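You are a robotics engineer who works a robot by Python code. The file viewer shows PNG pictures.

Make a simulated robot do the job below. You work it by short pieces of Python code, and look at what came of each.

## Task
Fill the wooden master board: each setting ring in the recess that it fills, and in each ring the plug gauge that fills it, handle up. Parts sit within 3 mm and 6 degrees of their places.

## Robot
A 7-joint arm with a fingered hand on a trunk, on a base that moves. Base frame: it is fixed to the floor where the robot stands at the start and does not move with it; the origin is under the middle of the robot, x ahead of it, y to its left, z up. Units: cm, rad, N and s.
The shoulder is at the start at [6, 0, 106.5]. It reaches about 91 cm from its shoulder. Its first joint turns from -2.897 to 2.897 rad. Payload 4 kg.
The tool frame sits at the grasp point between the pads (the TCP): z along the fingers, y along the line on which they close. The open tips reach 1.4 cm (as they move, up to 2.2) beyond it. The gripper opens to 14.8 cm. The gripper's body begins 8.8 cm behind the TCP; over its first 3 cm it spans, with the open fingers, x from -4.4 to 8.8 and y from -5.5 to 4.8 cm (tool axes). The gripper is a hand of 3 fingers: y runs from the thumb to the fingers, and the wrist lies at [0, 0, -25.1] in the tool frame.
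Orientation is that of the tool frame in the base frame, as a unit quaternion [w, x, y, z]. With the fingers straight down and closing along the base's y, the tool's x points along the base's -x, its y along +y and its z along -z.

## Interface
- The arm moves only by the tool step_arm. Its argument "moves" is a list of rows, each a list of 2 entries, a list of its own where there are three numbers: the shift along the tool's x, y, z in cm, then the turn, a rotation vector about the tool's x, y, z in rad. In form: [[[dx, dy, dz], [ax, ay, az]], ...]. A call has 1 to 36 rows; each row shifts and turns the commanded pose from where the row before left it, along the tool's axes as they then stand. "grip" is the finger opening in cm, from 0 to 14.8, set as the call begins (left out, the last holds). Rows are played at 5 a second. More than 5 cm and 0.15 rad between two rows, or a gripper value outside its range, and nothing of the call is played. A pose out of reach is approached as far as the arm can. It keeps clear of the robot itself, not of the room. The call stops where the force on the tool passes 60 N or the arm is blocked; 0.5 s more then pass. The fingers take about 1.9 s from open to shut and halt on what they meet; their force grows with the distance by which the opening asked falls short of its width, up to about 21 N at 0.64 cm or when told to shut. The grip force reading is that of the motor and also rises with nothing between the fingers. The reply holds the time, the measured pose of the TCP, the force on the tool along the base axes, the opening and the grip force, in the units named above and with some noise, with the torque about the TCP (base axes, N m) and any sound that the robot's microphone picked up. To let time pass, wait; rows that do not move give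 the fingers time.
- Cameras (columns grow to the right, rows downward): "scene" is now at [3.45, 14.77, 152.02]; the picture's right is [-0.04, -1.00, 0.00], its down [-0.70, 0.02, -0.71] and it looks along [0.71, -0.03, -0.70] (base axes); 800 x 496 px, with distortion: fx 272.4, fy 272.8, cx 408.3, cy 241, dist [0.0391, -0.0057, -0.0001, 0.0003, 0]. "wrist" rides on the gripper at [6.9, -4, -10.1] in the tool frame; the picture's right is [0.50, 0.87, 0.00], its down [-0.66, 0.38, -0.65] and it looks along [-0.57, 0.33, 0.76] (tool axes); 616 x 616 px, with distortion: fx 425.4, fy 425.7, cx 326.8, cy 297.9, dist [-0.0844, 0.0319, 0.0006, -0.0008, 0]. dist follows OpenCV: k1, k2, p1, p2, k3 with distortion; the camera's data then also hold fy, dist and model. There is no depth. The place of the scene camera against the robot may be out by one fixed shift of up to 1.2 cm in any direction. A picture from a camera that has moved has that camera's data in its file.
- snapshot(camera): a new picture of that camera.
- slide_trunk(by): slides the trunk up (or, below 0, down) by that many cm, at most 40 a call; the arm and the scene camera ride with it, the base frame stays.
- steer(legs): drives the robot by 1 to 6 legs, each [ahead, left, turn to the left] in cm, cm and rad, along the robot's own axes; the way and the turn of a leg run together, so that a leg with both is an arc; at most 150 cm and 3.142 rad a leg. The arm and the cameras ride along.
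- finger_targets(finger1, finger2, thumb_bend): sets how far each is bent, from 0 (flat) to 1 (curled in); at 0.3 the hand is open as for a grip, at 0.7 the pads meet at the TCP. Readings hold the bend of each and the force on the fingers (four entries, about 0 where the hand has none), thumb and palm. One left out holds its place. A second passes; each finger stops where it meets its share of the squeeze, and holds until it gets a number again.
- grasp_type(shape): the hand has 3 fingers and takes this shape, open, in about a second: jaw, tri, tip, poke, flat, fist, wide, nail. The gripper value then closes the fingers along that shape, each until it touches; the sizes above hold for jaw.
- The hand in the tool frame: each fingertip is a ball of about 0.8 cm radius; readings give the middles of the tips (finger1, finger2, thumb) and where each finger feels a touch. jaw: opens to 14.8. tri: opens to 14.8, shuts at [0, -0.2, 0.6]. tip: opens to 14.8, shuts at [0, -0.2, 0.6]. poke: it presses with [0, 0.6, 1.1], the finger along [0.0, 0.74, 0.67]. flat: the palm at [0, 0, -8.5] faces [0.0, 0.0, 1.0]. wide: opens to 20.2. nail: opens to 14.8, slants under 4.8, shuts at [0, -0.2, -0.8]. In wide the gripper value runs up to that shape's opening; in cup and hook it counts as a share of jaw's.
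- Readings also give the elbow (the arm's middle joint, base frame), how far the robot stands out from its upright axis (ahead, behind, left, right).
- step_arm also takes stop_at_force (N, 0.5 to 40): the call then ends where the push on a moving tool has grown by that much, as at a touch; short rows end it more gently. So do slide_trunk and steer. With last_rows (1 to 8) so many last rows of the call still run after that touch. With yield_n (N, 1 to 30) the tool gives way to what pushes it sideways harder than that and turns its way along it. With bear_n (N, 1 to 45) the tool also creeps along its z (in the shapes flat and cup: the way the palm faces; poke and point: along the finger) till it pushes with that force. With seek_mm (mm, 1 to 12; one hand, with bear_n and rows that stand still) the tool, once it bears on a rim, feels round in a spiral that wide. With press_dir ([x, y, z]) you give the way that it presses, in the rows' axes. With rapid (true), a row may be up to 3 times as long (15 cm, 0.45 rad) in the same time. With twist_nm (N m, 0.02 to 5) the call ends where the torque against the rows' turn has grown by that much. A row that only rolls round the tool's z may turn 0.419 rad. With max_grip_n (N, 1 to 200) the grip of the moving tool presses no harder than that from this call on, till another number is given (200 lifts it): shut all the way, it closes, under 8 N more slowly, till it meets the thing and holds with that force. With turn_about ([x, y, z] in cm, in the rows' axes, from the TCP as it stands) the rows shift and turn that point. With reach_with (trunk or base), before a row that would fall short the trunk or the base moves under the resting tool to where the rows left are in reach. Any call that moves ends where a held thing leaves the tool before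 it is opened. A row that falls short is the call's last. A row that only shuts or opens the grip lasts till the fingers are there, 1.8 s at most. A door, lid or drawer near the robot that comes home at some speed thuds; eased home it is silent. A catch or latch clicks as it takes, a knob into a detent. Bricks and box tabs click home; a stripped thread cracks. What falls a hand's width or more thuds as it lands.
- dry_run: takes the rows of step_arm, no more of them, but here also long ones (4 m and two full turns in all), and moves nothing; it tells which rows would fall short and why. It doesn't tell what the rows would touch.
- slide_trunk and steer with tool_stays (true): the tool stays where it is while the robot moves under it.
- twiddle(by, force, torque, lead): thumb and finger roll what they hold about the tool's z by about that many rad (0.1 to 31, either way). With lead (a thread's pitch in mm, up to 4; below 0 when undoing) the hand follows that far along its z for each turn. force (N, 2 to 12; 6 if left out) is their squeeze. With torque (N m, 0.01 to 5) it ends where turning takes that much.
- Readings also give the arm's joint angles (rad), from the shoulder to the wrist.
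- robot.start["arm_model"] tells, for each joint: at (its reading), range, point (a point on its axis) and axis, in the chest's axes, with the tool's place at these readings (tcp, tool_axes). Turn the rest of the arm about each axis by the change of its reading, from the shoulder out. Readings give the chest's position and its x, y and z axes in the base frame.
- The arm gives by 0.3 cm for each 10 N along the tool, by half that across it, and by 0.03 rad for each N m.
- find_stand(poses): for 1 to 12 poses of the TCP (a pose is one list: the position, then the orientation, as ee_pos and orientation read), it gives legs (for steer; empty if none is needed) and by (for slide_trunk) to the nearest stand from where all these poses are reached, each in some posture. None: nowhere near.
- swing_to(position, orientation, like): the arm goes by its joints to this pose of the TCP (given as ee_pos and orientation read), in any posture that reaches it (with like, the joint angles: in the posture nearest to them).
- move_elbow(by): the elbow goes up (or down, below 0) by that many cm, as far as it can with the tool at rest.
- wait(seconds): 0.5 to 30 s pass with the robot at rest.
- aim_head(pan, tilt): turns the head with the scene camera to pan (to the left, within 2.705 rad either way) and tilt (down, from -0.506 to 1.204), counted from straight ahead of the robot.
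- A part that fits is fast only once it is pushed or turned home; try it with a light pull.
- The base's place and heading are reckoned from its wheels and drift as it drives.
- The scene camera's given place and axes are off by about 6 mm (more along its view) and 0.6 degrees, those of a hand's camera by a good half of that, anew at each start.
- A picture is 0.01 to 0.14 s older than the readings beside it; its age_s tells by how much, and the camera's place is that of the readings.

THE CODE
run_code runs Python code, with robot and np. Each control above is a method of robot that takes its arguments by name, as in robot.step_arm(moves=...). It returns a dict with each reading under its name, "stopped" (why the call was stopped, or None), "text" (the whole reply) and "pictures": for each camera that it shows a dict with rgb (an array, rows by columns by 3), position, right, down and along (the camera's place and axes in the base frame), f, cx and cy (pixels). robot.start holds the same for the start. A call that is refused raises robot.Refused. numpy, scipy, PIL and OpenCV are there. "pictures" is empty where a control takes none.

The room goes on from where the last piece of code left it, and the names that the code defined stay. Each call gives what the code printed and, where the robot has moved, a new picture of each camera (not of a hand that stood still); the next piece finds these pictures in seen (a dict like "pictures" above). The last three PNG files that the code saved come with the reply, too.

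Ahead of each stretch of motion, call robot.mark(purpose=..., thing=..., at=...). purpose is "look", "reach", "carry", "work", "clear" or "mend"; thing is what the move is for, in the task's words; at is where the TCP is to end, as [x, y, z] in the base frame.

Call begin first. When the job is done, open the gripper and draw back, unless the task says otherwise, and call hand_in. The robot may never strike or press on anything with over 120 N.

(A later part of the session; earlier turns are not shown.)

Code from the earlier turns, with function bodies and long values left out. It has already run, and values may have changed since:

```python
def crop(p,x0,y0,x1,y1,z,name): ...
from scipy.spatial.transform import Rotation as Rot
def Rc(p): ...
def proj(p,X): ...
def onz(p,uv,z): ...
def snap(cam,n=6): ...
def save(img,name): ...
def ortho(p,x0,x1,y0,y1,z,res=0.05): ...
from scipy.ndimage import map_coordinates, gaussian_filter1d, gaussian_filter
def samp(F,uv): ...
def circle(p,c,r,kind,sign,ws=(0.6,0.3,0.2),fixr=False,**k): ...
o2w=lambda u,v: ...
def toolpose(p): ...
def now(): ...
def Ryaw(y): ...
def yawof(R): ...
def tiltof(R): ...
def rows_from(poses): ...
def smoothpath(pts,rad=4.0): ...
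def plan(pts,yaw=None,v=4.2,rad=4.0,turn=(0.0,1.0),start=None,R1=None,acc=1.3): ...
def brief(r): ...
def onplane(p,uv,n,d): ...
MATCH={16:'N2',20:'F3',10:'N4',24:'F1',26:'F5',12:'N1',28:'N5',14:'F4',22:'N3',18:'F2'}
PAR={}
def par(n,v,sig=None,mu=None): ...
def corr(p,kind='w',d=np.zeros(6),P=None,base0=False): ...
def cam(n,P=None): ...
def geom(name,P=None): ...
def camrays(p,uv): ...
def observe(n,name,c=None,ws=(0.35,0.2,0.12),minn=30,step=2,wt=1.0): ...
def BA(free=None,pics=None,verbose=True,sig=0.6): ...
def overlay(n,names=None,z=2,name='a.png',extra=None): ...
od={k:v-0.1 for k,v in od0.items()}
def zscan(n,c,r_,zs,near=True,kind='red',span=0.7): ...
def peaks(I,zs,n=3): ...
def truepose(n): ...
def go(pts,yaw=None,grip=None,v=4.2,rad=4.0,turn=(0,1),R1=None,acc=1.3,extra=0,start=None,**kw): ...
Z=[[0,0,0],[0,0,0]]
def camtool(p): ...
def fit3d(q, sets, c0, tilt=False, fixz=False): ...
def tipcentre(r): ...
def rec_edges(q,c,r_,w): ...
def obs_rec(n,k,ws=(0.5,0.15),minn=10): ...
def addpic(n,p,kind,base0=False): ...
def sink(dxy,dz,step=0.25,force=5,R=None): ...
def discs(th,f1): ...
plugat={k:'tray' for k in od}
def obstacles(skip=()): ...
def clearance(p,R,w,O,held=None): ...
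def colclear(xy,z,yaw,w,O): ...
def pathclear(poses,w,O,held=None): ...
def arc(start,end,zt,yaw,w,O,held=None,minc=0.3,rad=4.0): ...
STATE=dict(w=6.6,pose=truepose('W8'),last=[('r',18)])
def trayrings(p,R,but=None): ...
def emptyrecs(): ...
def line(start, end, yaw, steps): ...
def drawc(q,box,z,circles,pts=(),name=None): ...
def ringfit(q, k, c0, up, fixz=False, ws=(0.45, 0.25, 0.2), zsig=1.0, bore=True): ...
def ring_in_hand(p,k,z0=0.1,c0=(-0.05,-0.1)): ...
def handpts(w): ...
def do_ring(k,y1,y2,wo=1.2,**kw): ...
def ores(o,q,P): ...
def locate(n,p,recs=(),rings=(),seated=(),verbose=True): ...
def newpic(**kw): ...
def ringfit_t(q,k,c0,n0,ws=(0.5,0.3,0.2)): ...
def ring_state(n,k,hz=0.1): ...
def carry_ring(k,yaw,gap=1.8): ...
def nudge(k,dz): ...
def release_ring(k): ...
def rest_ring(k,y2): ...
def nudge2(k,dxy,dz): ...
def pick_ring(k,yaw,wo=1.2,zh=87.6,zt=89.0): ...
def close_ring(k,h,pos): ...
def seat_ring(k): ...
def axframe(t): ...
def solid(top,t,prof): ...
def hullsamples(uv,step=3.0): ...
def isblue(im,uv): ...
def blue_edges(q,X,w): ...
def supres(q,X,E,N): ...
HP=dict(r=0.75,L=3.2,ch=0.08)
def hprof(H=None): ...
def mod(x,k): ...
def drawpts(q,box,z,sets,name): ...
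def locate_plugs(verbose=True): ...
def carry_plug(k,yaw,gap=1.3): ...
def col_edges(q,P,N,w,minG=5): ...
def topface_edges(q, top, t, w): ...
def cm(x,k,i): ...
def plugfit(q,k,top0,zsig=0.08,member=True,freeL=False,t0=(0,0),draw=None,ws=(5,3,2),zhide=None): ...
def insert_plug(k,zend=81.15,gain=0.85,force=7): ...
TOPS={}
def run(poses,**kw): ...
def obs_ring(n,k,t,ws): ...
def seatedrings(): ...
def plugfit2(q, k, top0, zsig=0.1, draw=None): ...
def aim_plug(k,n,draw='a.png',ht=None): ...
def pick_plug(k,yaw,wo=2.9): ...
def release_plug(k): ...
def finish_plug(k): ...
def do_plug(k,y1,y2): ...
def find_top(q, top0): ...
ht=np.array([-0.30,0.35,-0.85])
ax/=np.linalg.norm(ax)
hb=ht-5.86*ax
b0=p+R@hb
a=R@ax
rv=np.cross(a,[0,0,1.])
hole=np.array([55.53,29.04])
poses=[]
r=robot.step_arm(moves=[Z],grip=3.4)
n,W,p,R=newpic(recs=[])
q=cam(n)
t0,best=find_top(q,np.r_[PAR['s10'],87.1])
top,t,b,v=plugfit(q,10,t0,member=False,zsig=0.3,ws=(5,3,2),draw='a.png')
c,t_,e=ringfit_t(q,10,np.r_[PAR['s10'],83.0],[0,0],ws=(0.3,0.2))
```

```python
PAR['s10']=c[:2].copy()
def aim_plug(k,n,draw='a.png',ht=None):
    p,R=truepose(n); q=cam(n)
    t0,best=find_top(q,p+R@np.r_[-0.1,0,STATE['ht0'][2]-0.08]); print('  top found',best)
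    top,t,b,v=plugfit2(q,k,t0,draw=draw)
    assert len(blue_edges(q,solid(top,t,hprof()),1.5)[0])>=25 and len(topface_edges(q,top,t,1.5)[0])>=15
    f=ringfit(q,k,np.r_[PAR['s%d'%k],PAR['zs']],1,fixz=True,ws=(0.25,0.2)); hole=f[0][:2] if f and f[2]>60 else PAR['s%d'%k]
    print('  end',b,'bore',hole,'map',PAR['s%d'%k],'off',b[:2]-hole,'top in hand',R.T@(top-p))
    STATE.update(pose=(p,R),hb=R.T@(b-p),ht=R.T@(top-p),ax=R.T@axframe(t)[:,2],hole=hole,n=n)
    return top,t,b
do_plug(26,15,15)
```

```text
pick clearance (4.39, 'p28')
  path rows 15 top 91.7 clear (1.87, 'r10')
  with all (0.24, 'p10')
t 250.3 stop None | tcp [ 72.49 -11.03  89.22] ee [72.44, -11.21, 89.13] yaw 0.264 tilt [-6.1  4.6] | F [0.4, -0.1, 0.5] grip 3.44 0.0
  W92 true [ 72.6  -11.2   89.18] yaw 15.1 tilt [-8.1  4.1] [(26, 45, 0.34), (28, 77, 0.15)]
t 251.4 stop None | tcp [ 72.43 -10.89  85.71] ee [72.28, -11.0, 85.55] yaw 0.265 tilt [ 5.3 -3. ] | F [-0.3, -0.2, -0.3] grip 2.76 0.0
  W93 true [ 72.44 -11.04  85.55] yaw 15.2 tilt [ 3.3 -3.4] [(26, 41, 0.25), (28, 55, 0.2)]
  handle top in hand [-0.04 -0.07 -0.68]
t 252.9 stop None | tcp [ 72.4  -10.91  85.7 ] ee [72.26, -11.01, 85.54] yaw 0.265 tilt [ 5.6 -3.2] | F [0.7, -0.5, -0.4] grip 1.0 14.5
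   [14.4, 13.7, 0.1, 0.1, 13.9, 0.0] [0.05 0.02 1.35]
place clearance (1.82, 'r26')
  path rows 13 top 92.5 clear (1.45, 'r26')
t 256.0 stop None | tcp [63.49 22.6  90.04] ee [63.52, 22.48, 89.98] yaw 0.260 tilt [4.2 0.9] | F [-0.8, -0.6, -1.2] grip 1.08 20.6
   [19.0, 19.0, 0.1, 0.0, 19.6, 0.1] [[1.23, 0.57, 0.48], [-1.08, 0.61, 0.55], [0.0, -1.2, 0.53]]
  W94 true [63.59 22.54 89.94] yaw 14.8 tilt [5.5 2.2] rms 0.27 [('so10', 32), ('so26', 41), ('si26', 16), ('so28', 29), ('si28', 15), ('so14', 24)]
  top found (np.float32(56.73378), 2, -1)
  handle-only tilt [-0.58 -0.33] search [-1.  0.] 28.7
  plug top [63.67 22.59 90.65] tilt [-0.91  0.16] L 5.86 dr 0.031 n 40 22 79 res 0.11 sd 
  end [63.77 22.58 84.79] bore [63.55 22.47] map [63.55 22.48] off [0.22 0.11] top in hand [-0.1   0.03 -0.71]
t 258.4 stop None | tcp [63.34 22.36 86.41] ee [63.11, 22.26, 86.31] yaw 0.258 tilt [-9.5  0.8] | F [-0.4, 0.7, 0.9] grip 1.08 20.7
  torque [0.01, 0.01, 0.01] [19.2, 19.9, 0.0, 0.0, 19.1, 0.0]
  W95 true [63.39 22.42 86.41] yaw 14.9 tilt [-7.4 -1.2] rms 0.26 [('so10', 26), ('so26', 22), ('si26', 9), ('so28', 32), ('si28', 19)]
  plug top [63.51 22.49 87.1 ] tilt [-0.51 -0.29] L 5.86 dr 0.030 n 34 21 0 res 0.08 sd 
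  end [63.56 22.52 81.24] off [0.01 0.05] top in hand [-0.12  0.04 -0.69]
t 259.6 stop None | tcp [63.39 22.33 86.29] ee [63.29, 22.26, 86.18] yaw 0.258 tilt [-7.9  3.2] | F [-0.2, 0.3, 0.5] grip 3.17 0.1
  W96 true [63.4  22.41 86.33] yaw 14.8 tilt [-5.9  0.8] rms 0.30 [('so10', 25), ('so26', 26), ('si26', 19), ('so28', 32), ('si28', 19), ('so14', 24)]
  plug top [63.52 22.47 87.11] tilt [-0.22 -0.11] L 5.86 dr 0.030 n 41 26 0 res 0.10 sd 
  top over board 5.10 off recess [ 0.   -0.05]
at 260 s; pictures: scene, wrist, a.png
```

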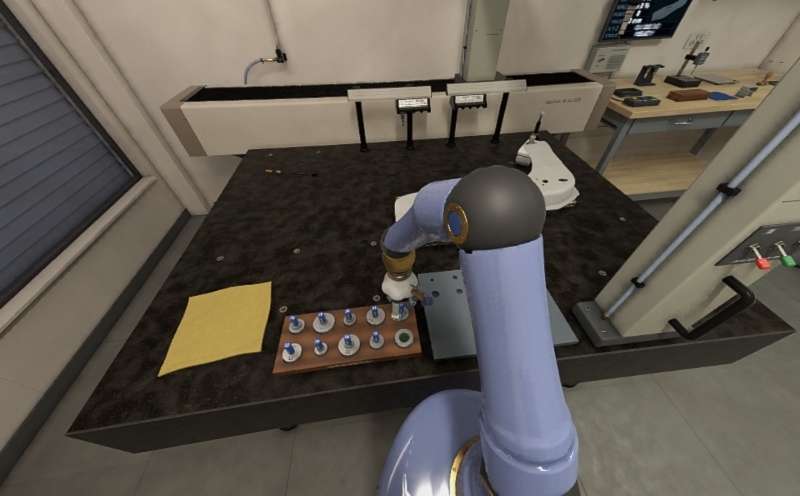

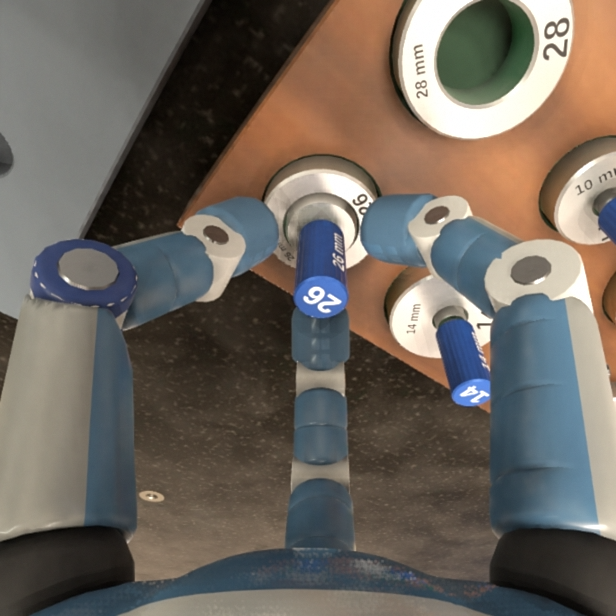

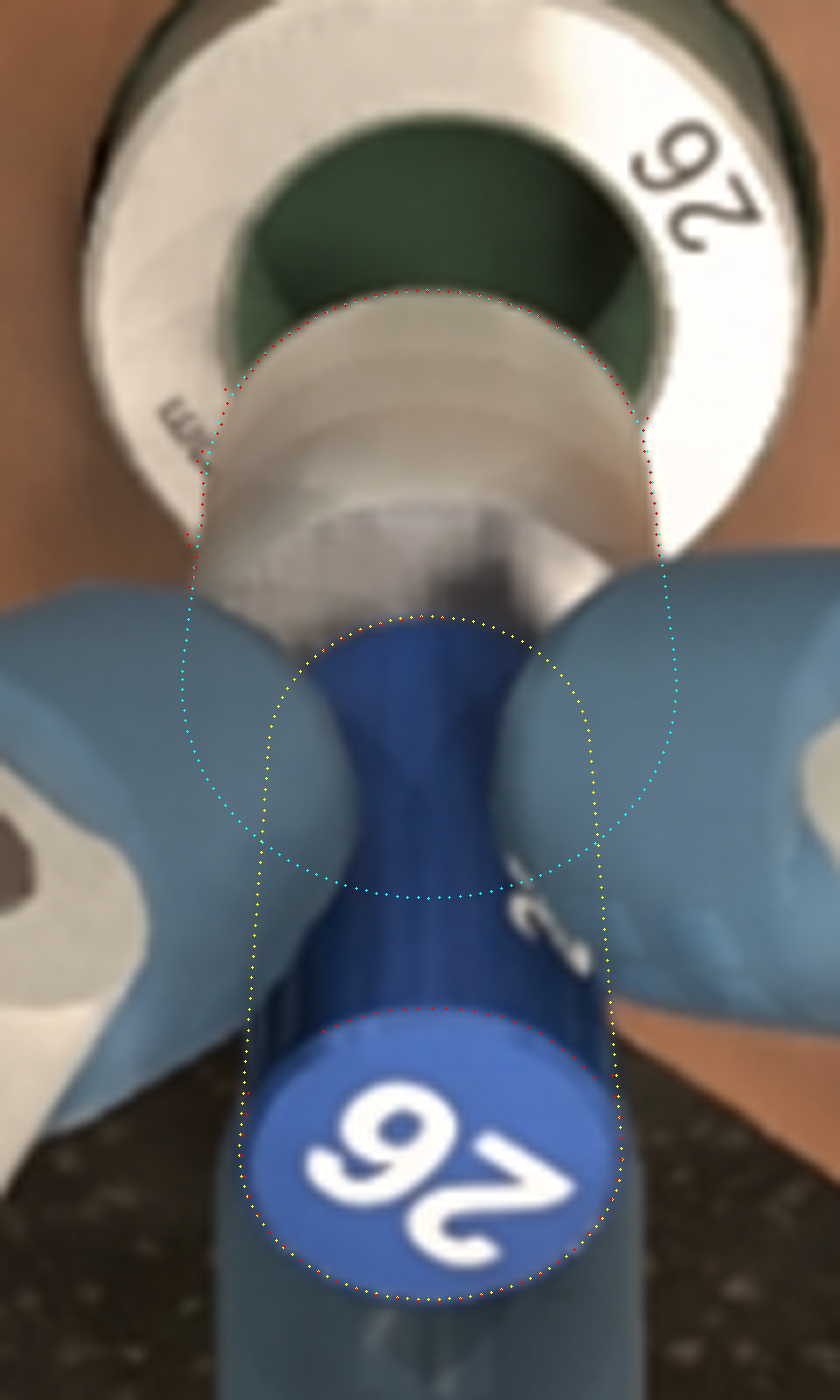

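```python
do_plug(28,12,15)
```

```text
pick clearance (9, '')
  path rows 15 top 91.7 clear (1.87, 'p28')
  with all (0.29, 'p26')
t 263.0 stop None | tcp [ 78.6  -18.06  89.15] ee [78.32, -18.16, 88.95] yaw 0.208 tilt [-8.3  1.9] | F [0.2, -1.0, -0.7] grip 3.18 0.0
  W97 true [ 78.55 -18.23  89.2 ] yaw 11.9 tilt [-8.3  1.9] [(28, 49, 0.09)]
t 264.2 stop None | tcp [ 78.55 -18.12  85.49] ee [78.44, -18.19, 85.57] yaw 0.210 tilt [1.1 2.6] | F [-0.7, -0.3, 0.4] grip 2.93 0.0
  W98 true [ 78.5  -18.19  85.52] yaw 12.1 tilt [1.1 2.4] [(28, 42, 0.07)]
  handle top in hand [-0.13 -0.01 -0.71]
t 265.7 stop None | tcp [ 78.56 -18.15  85.45] ee [78.46, -18.21, 85.52] yaw 0.210 tilt [1.  2.1] | F [-0.1, -0.9, 0.4] grip 1.03 14.8
   [13.8, 12.5, 0.1, 0.0, 14.3, 0.0] [-0.    0.19  1.28]
place clearance (1.79, 'r28')
  path rows 16 top 92.5 clear (1.45, 'r28')
t 269.3 stop None | tcp [56.18 21.85 89.84] ee [55.96, 21.96, 89.76] yaw 0.261 tilt [-0.6  0.5] | F [0.3, 0.7, -1.4] grip 1.08 21.4
   [18.8, 18.1, 0.0, 0.0, 19.2, 0.0] [[1.18, 0.63, 0.61], [-1.13, 0.64, 0.48], [-0.03, -1.09, 0.47]]
  W99 true [56.19 21.92 89.83] yaw 15.0 tilt [-0.2  1.4] rms 0.27 [('so20', 38), ('so28', 37), ('si28', 15)]
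  top found (np.float32(57.190475), 5, 2)
  handle-only tilt [-0.68 -0.48] search [-1.  0.] 29.7
  plug top [56.24 22.09 90.63] tilt [-1.17  0.14] L 5.86 dr 0.033 n 36 21 82 res 0.13 sd 
  end [56.36 22.07 84.77] bore [56.12 21.84] map [56.13 21.84] off [0.24 0.24] top in hand [-0.1   0.15 -0.8 ]
t 271.5 stop None | tcp [56.05 21.76 86.18] ee [55.92, 21.74, 86.34] yaw 0.260 tilt [-18.6   2.7] | F [-0.2, 0.9, 0.3] grip 1.09 21.1
  torque [-0.04, 0.01, -0.01] [19.9, 20.0, 0.0, 0.0, 20.1, 0.0]
  W100 true [56.06 21.69 86.34] yaw 14.9 tilt [-19.1   2.3] rms 0.33 [('so20', 41), ('so26', 27), ('so28', 25), ('si28', 9), ('so14', 27)]
  plug top [56.15 21.85 87.12] tilt [-1.   -0.66] L 5.86 dr 0.030 n 36 22 0 res 0.12 sd 
  end [56.25 21.92 81.26] off [0.13 0.08] top in hand [-0.12  0.14 -0.78]
t 272.9 stop None | tcp [55.95 21.59 86.21] ee [55.79, 21.7, 86.21] yaw 0.261 tilt [-18.    2.2] | F [0.1, 0.1, 1.1] grip 3.12 0.1
  W101 true [56.04 21.69 86.16] yaw 14.9 tilt [-17.6   2.3] rms 0.36 [('so20', 39), ('so10', 29), ('so26', 41), ('so28', 26), ('si28', 15), ('so14', 33)]
  plug top [56.14 21.86 87.1 ] tilt [-0.1  -0.12] L 5.86 dr 0.030 n 43 25 0 res 0.07 sd 
  top over board 5.08 off recess [ 0.   -0.01]
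at 273 s; pictures: scene, wrist, a.png
```

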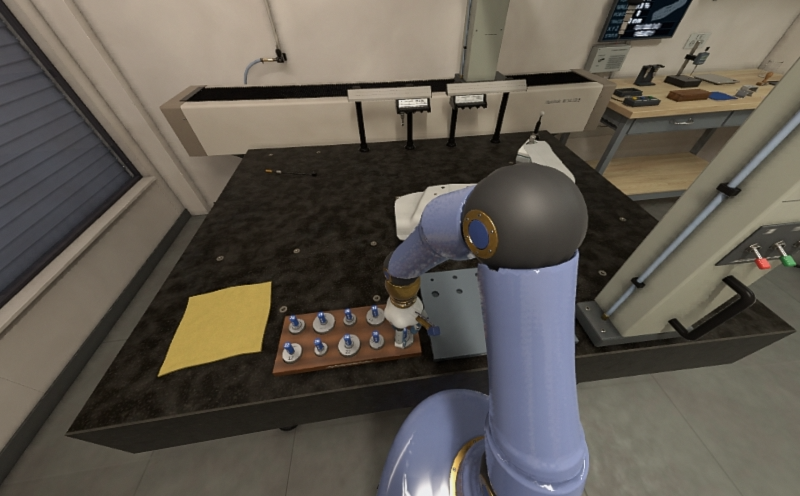

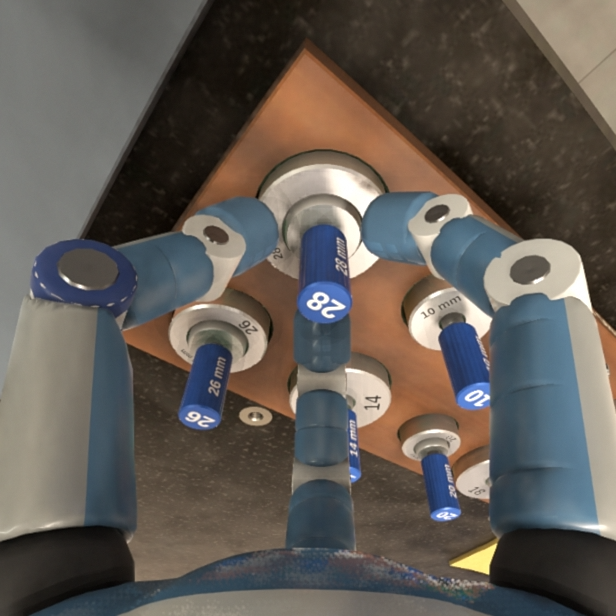

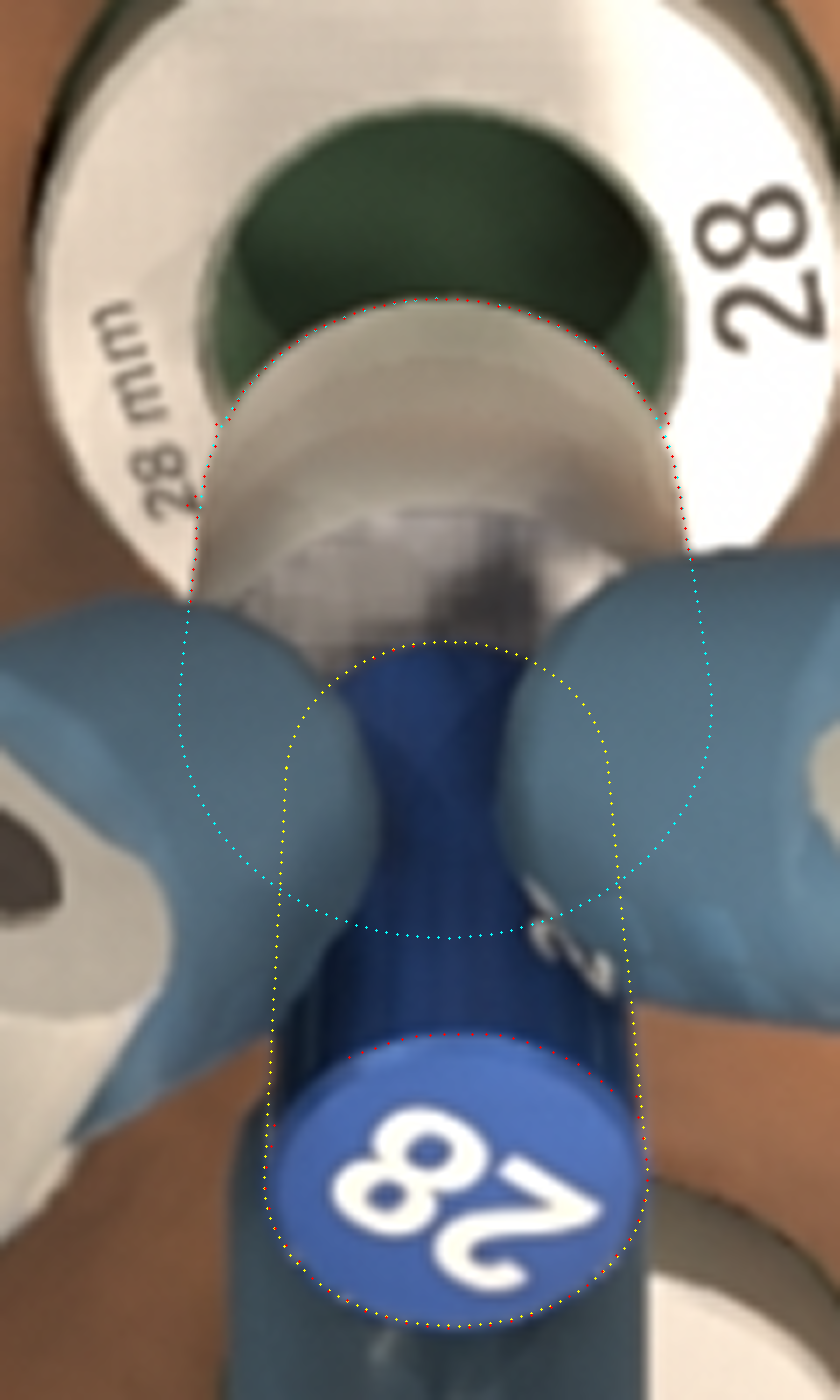

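```python
p,R=STATE['pose']; end=np.array([54.,14.,104.])
robot.mark(purpose="clear",thing="master board",at=end.tolist())
poses=plan([[p[0],p[1],97],end],np.radians(42),start=(p,R),turn=(0.35,1),rad=4)
run(poses,grip=14.8)
n,W,p,R=newpic(recs=[]); q=cam(n)
for k in sorted(od):
    top,t,b,v=plugfit(q,k,np.r_[PAR[MATCH[k]],87.1],member=False,zsig=0.1,ws=(4,2))
    print(k,MATCH[k],'top off',top[:2]-PAR[MATCH[k]],'z %.2f'%top[2])
crop(snap('wrist',4),110,120,530,460,3,'a.png'); SE=snap('scene',6)
save(np.vstack([ortho(cam('S1'),44,90,-30,62,81.8,0.08),ortho(corr(SE,'s'),44,90,-30,62,81.8,0.08)]),'b.png')
```

```text
t 275.2 stop None | tcp [ 54.02  14.01 104.12] ee [53.82, 13.87, 104.05] yaw 0.739 tilt [-3.   1.4] | F [-0.7, 0.5, 0.3] grip 14.79 0.0
  W102 true [ 54.11  13.91 104.07] yaw 41.9 tilt [-4.9  0.9] rms 0.23 [('so16', 36), ('so20', 38), ('so10', 38), ('so24', 33), ('so26', 42), ('so12', 39), ('so28', 43), ('so14', 41), ('so22', 41), ('so18', 38)]
  plug top [55.53 29.08 87.1 ] tilt [-0.07 -0.34] L 5.86 dr 0.030 n 26 7 0 res 0.16 sd 
10 N4 top off [0.02 0.03] z 87.10
  plug top [53.62 50.56 87.11] tilt [-1.11 -1.14] L 5.86 dr 0.030 n 18 6 0 res 0.09 sd 
12 N1 top off [0.01 0.01] z 87.11
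  plug top [62.94 29.68 87.11] tilt [-0.53 -1.  ] L 5.86 dr 0.030 n 29 7 0 res 0.16 sd 
14 F4 top off [ 0.06 -0.01] z 87.11
  plug top [54.21 43.35 87.1 ] tilt [-0.06 -1.  ] L 5.86 dr 0.030 n 19 6 0 res 0.11 sd 
16 N2 top off [-0.04 -0.03] z 87.10
  plug top [61.65 44.02 87.09] tilt [-0.08 -0.18] L 5.86 dr 0.030 n 22 6 0 res 0.25 sd 
18 F2 top off [ 0.03 -0.01] z 87.09
  plug top [62.33 36.91 87.09] tilt [-0.66 -1.82] L 5.86 dr 0.030 n 23 7 0 res 0.22 sd 
20 F3 top off [0.08 0.05] z 87.09
  plug top [54.97 36.22 87.1 ] tilt [-0.25 -1.06] L 5.86 dr 0.030 n 22 7 0 res 0.16 sd 
22 N3 top off [0.1  0.01] z 87.10
  plug top [61.03 51.19 87.09] tilt [-0.3  -1.34] L 5.86 dr 0.030 n 17 4 0 res 0.08 sd 
24 F1 top off [ 0.05 -0.01] z 87.09
  plug top [63.56 22.47 87.1 ] tilt [-0.39 -0.43] L 5.86 dr 0.030 n 27 9 0 res 0.13 sd 
26 F5 top off [ 0.04 -0.05] z 87.10
  plug top [56.2  21.88 87.08] tilt [-0.13 -0.16] L 5.86 dr 0.030 n 29 11 0 res 0.16 sd 
28 N5 top off [0.06 0.01] z 87.08
at 275 s; pictures: scene, wrist, a.png, b.png
```

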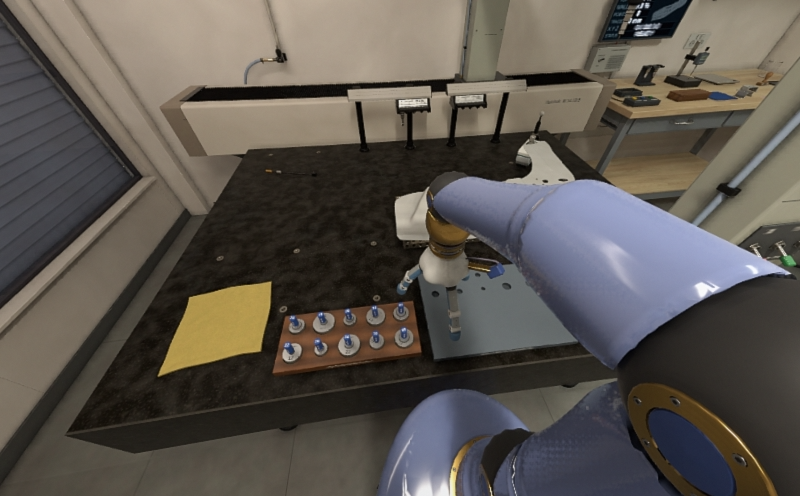

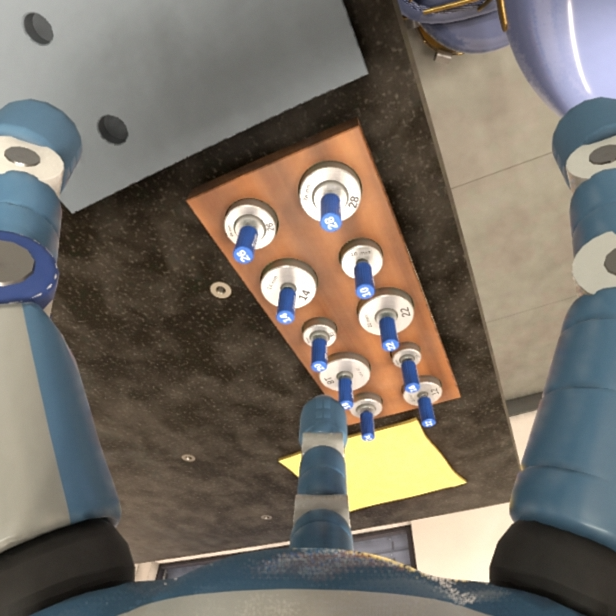

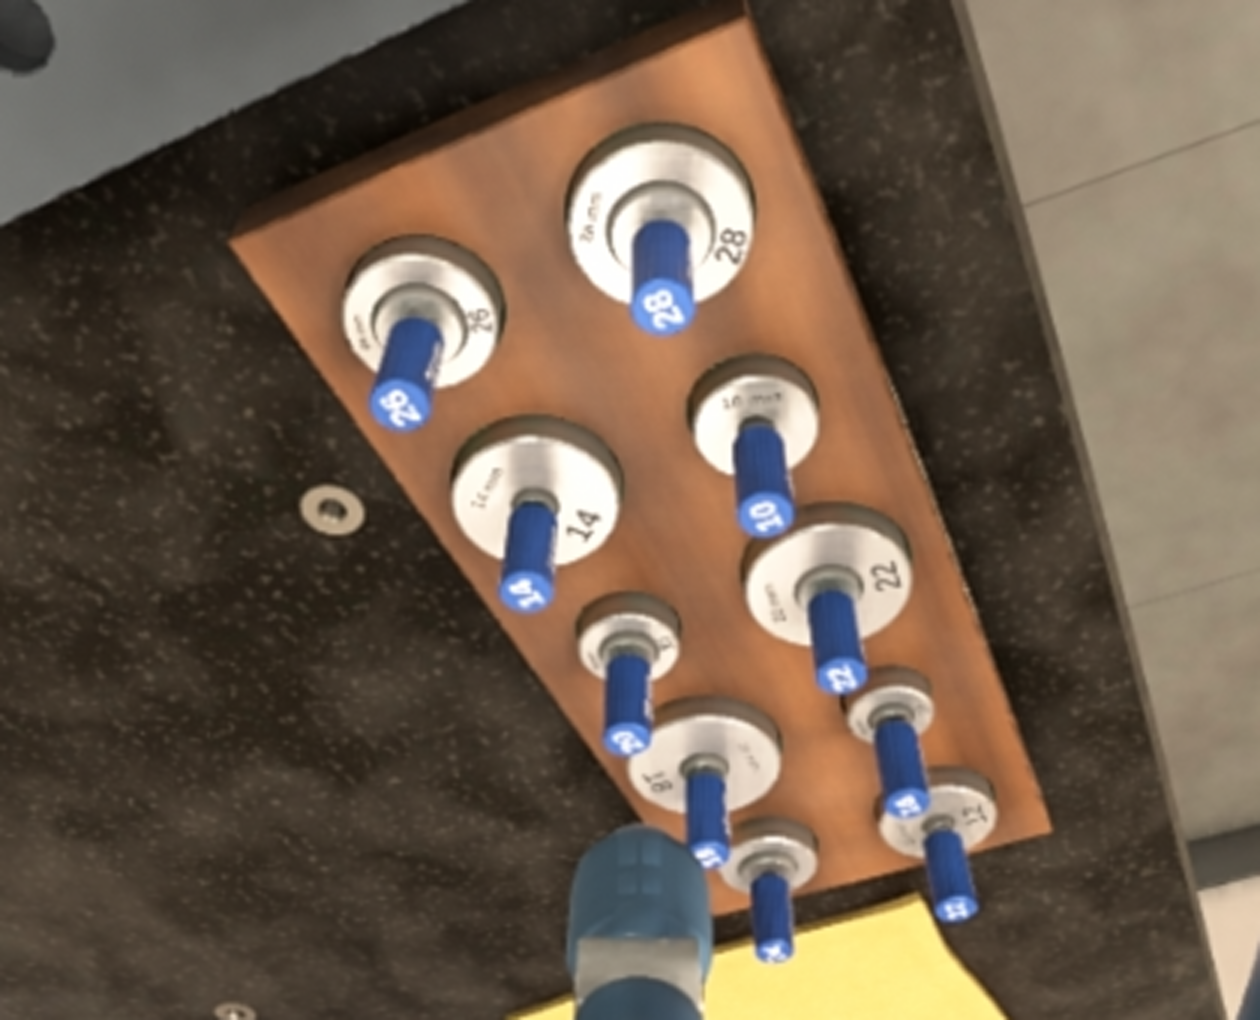

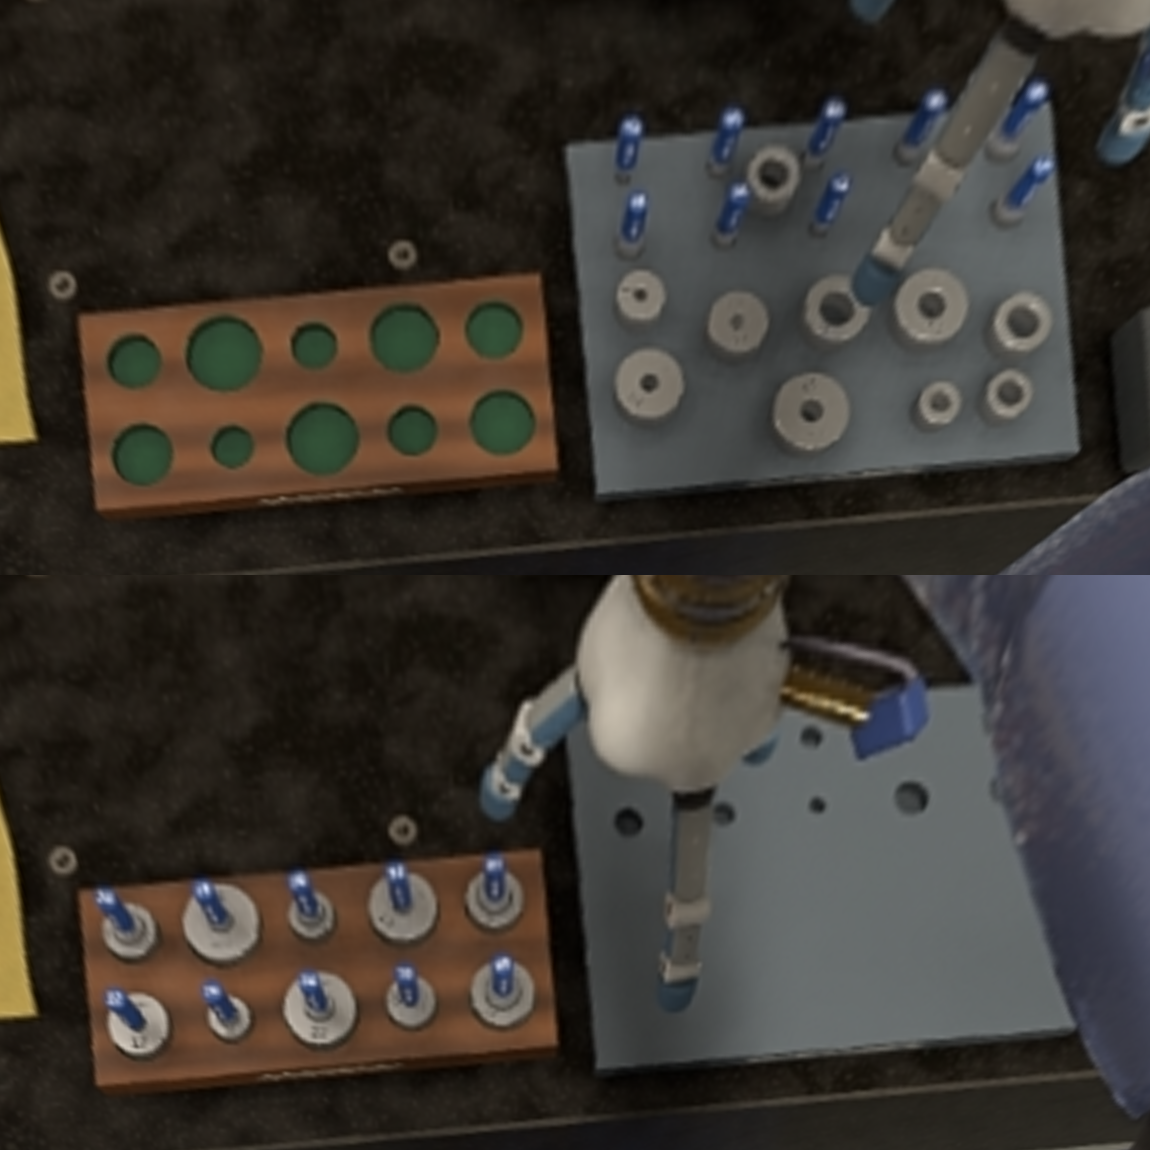

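Request:
hand_in()

```text
Handed in.
```

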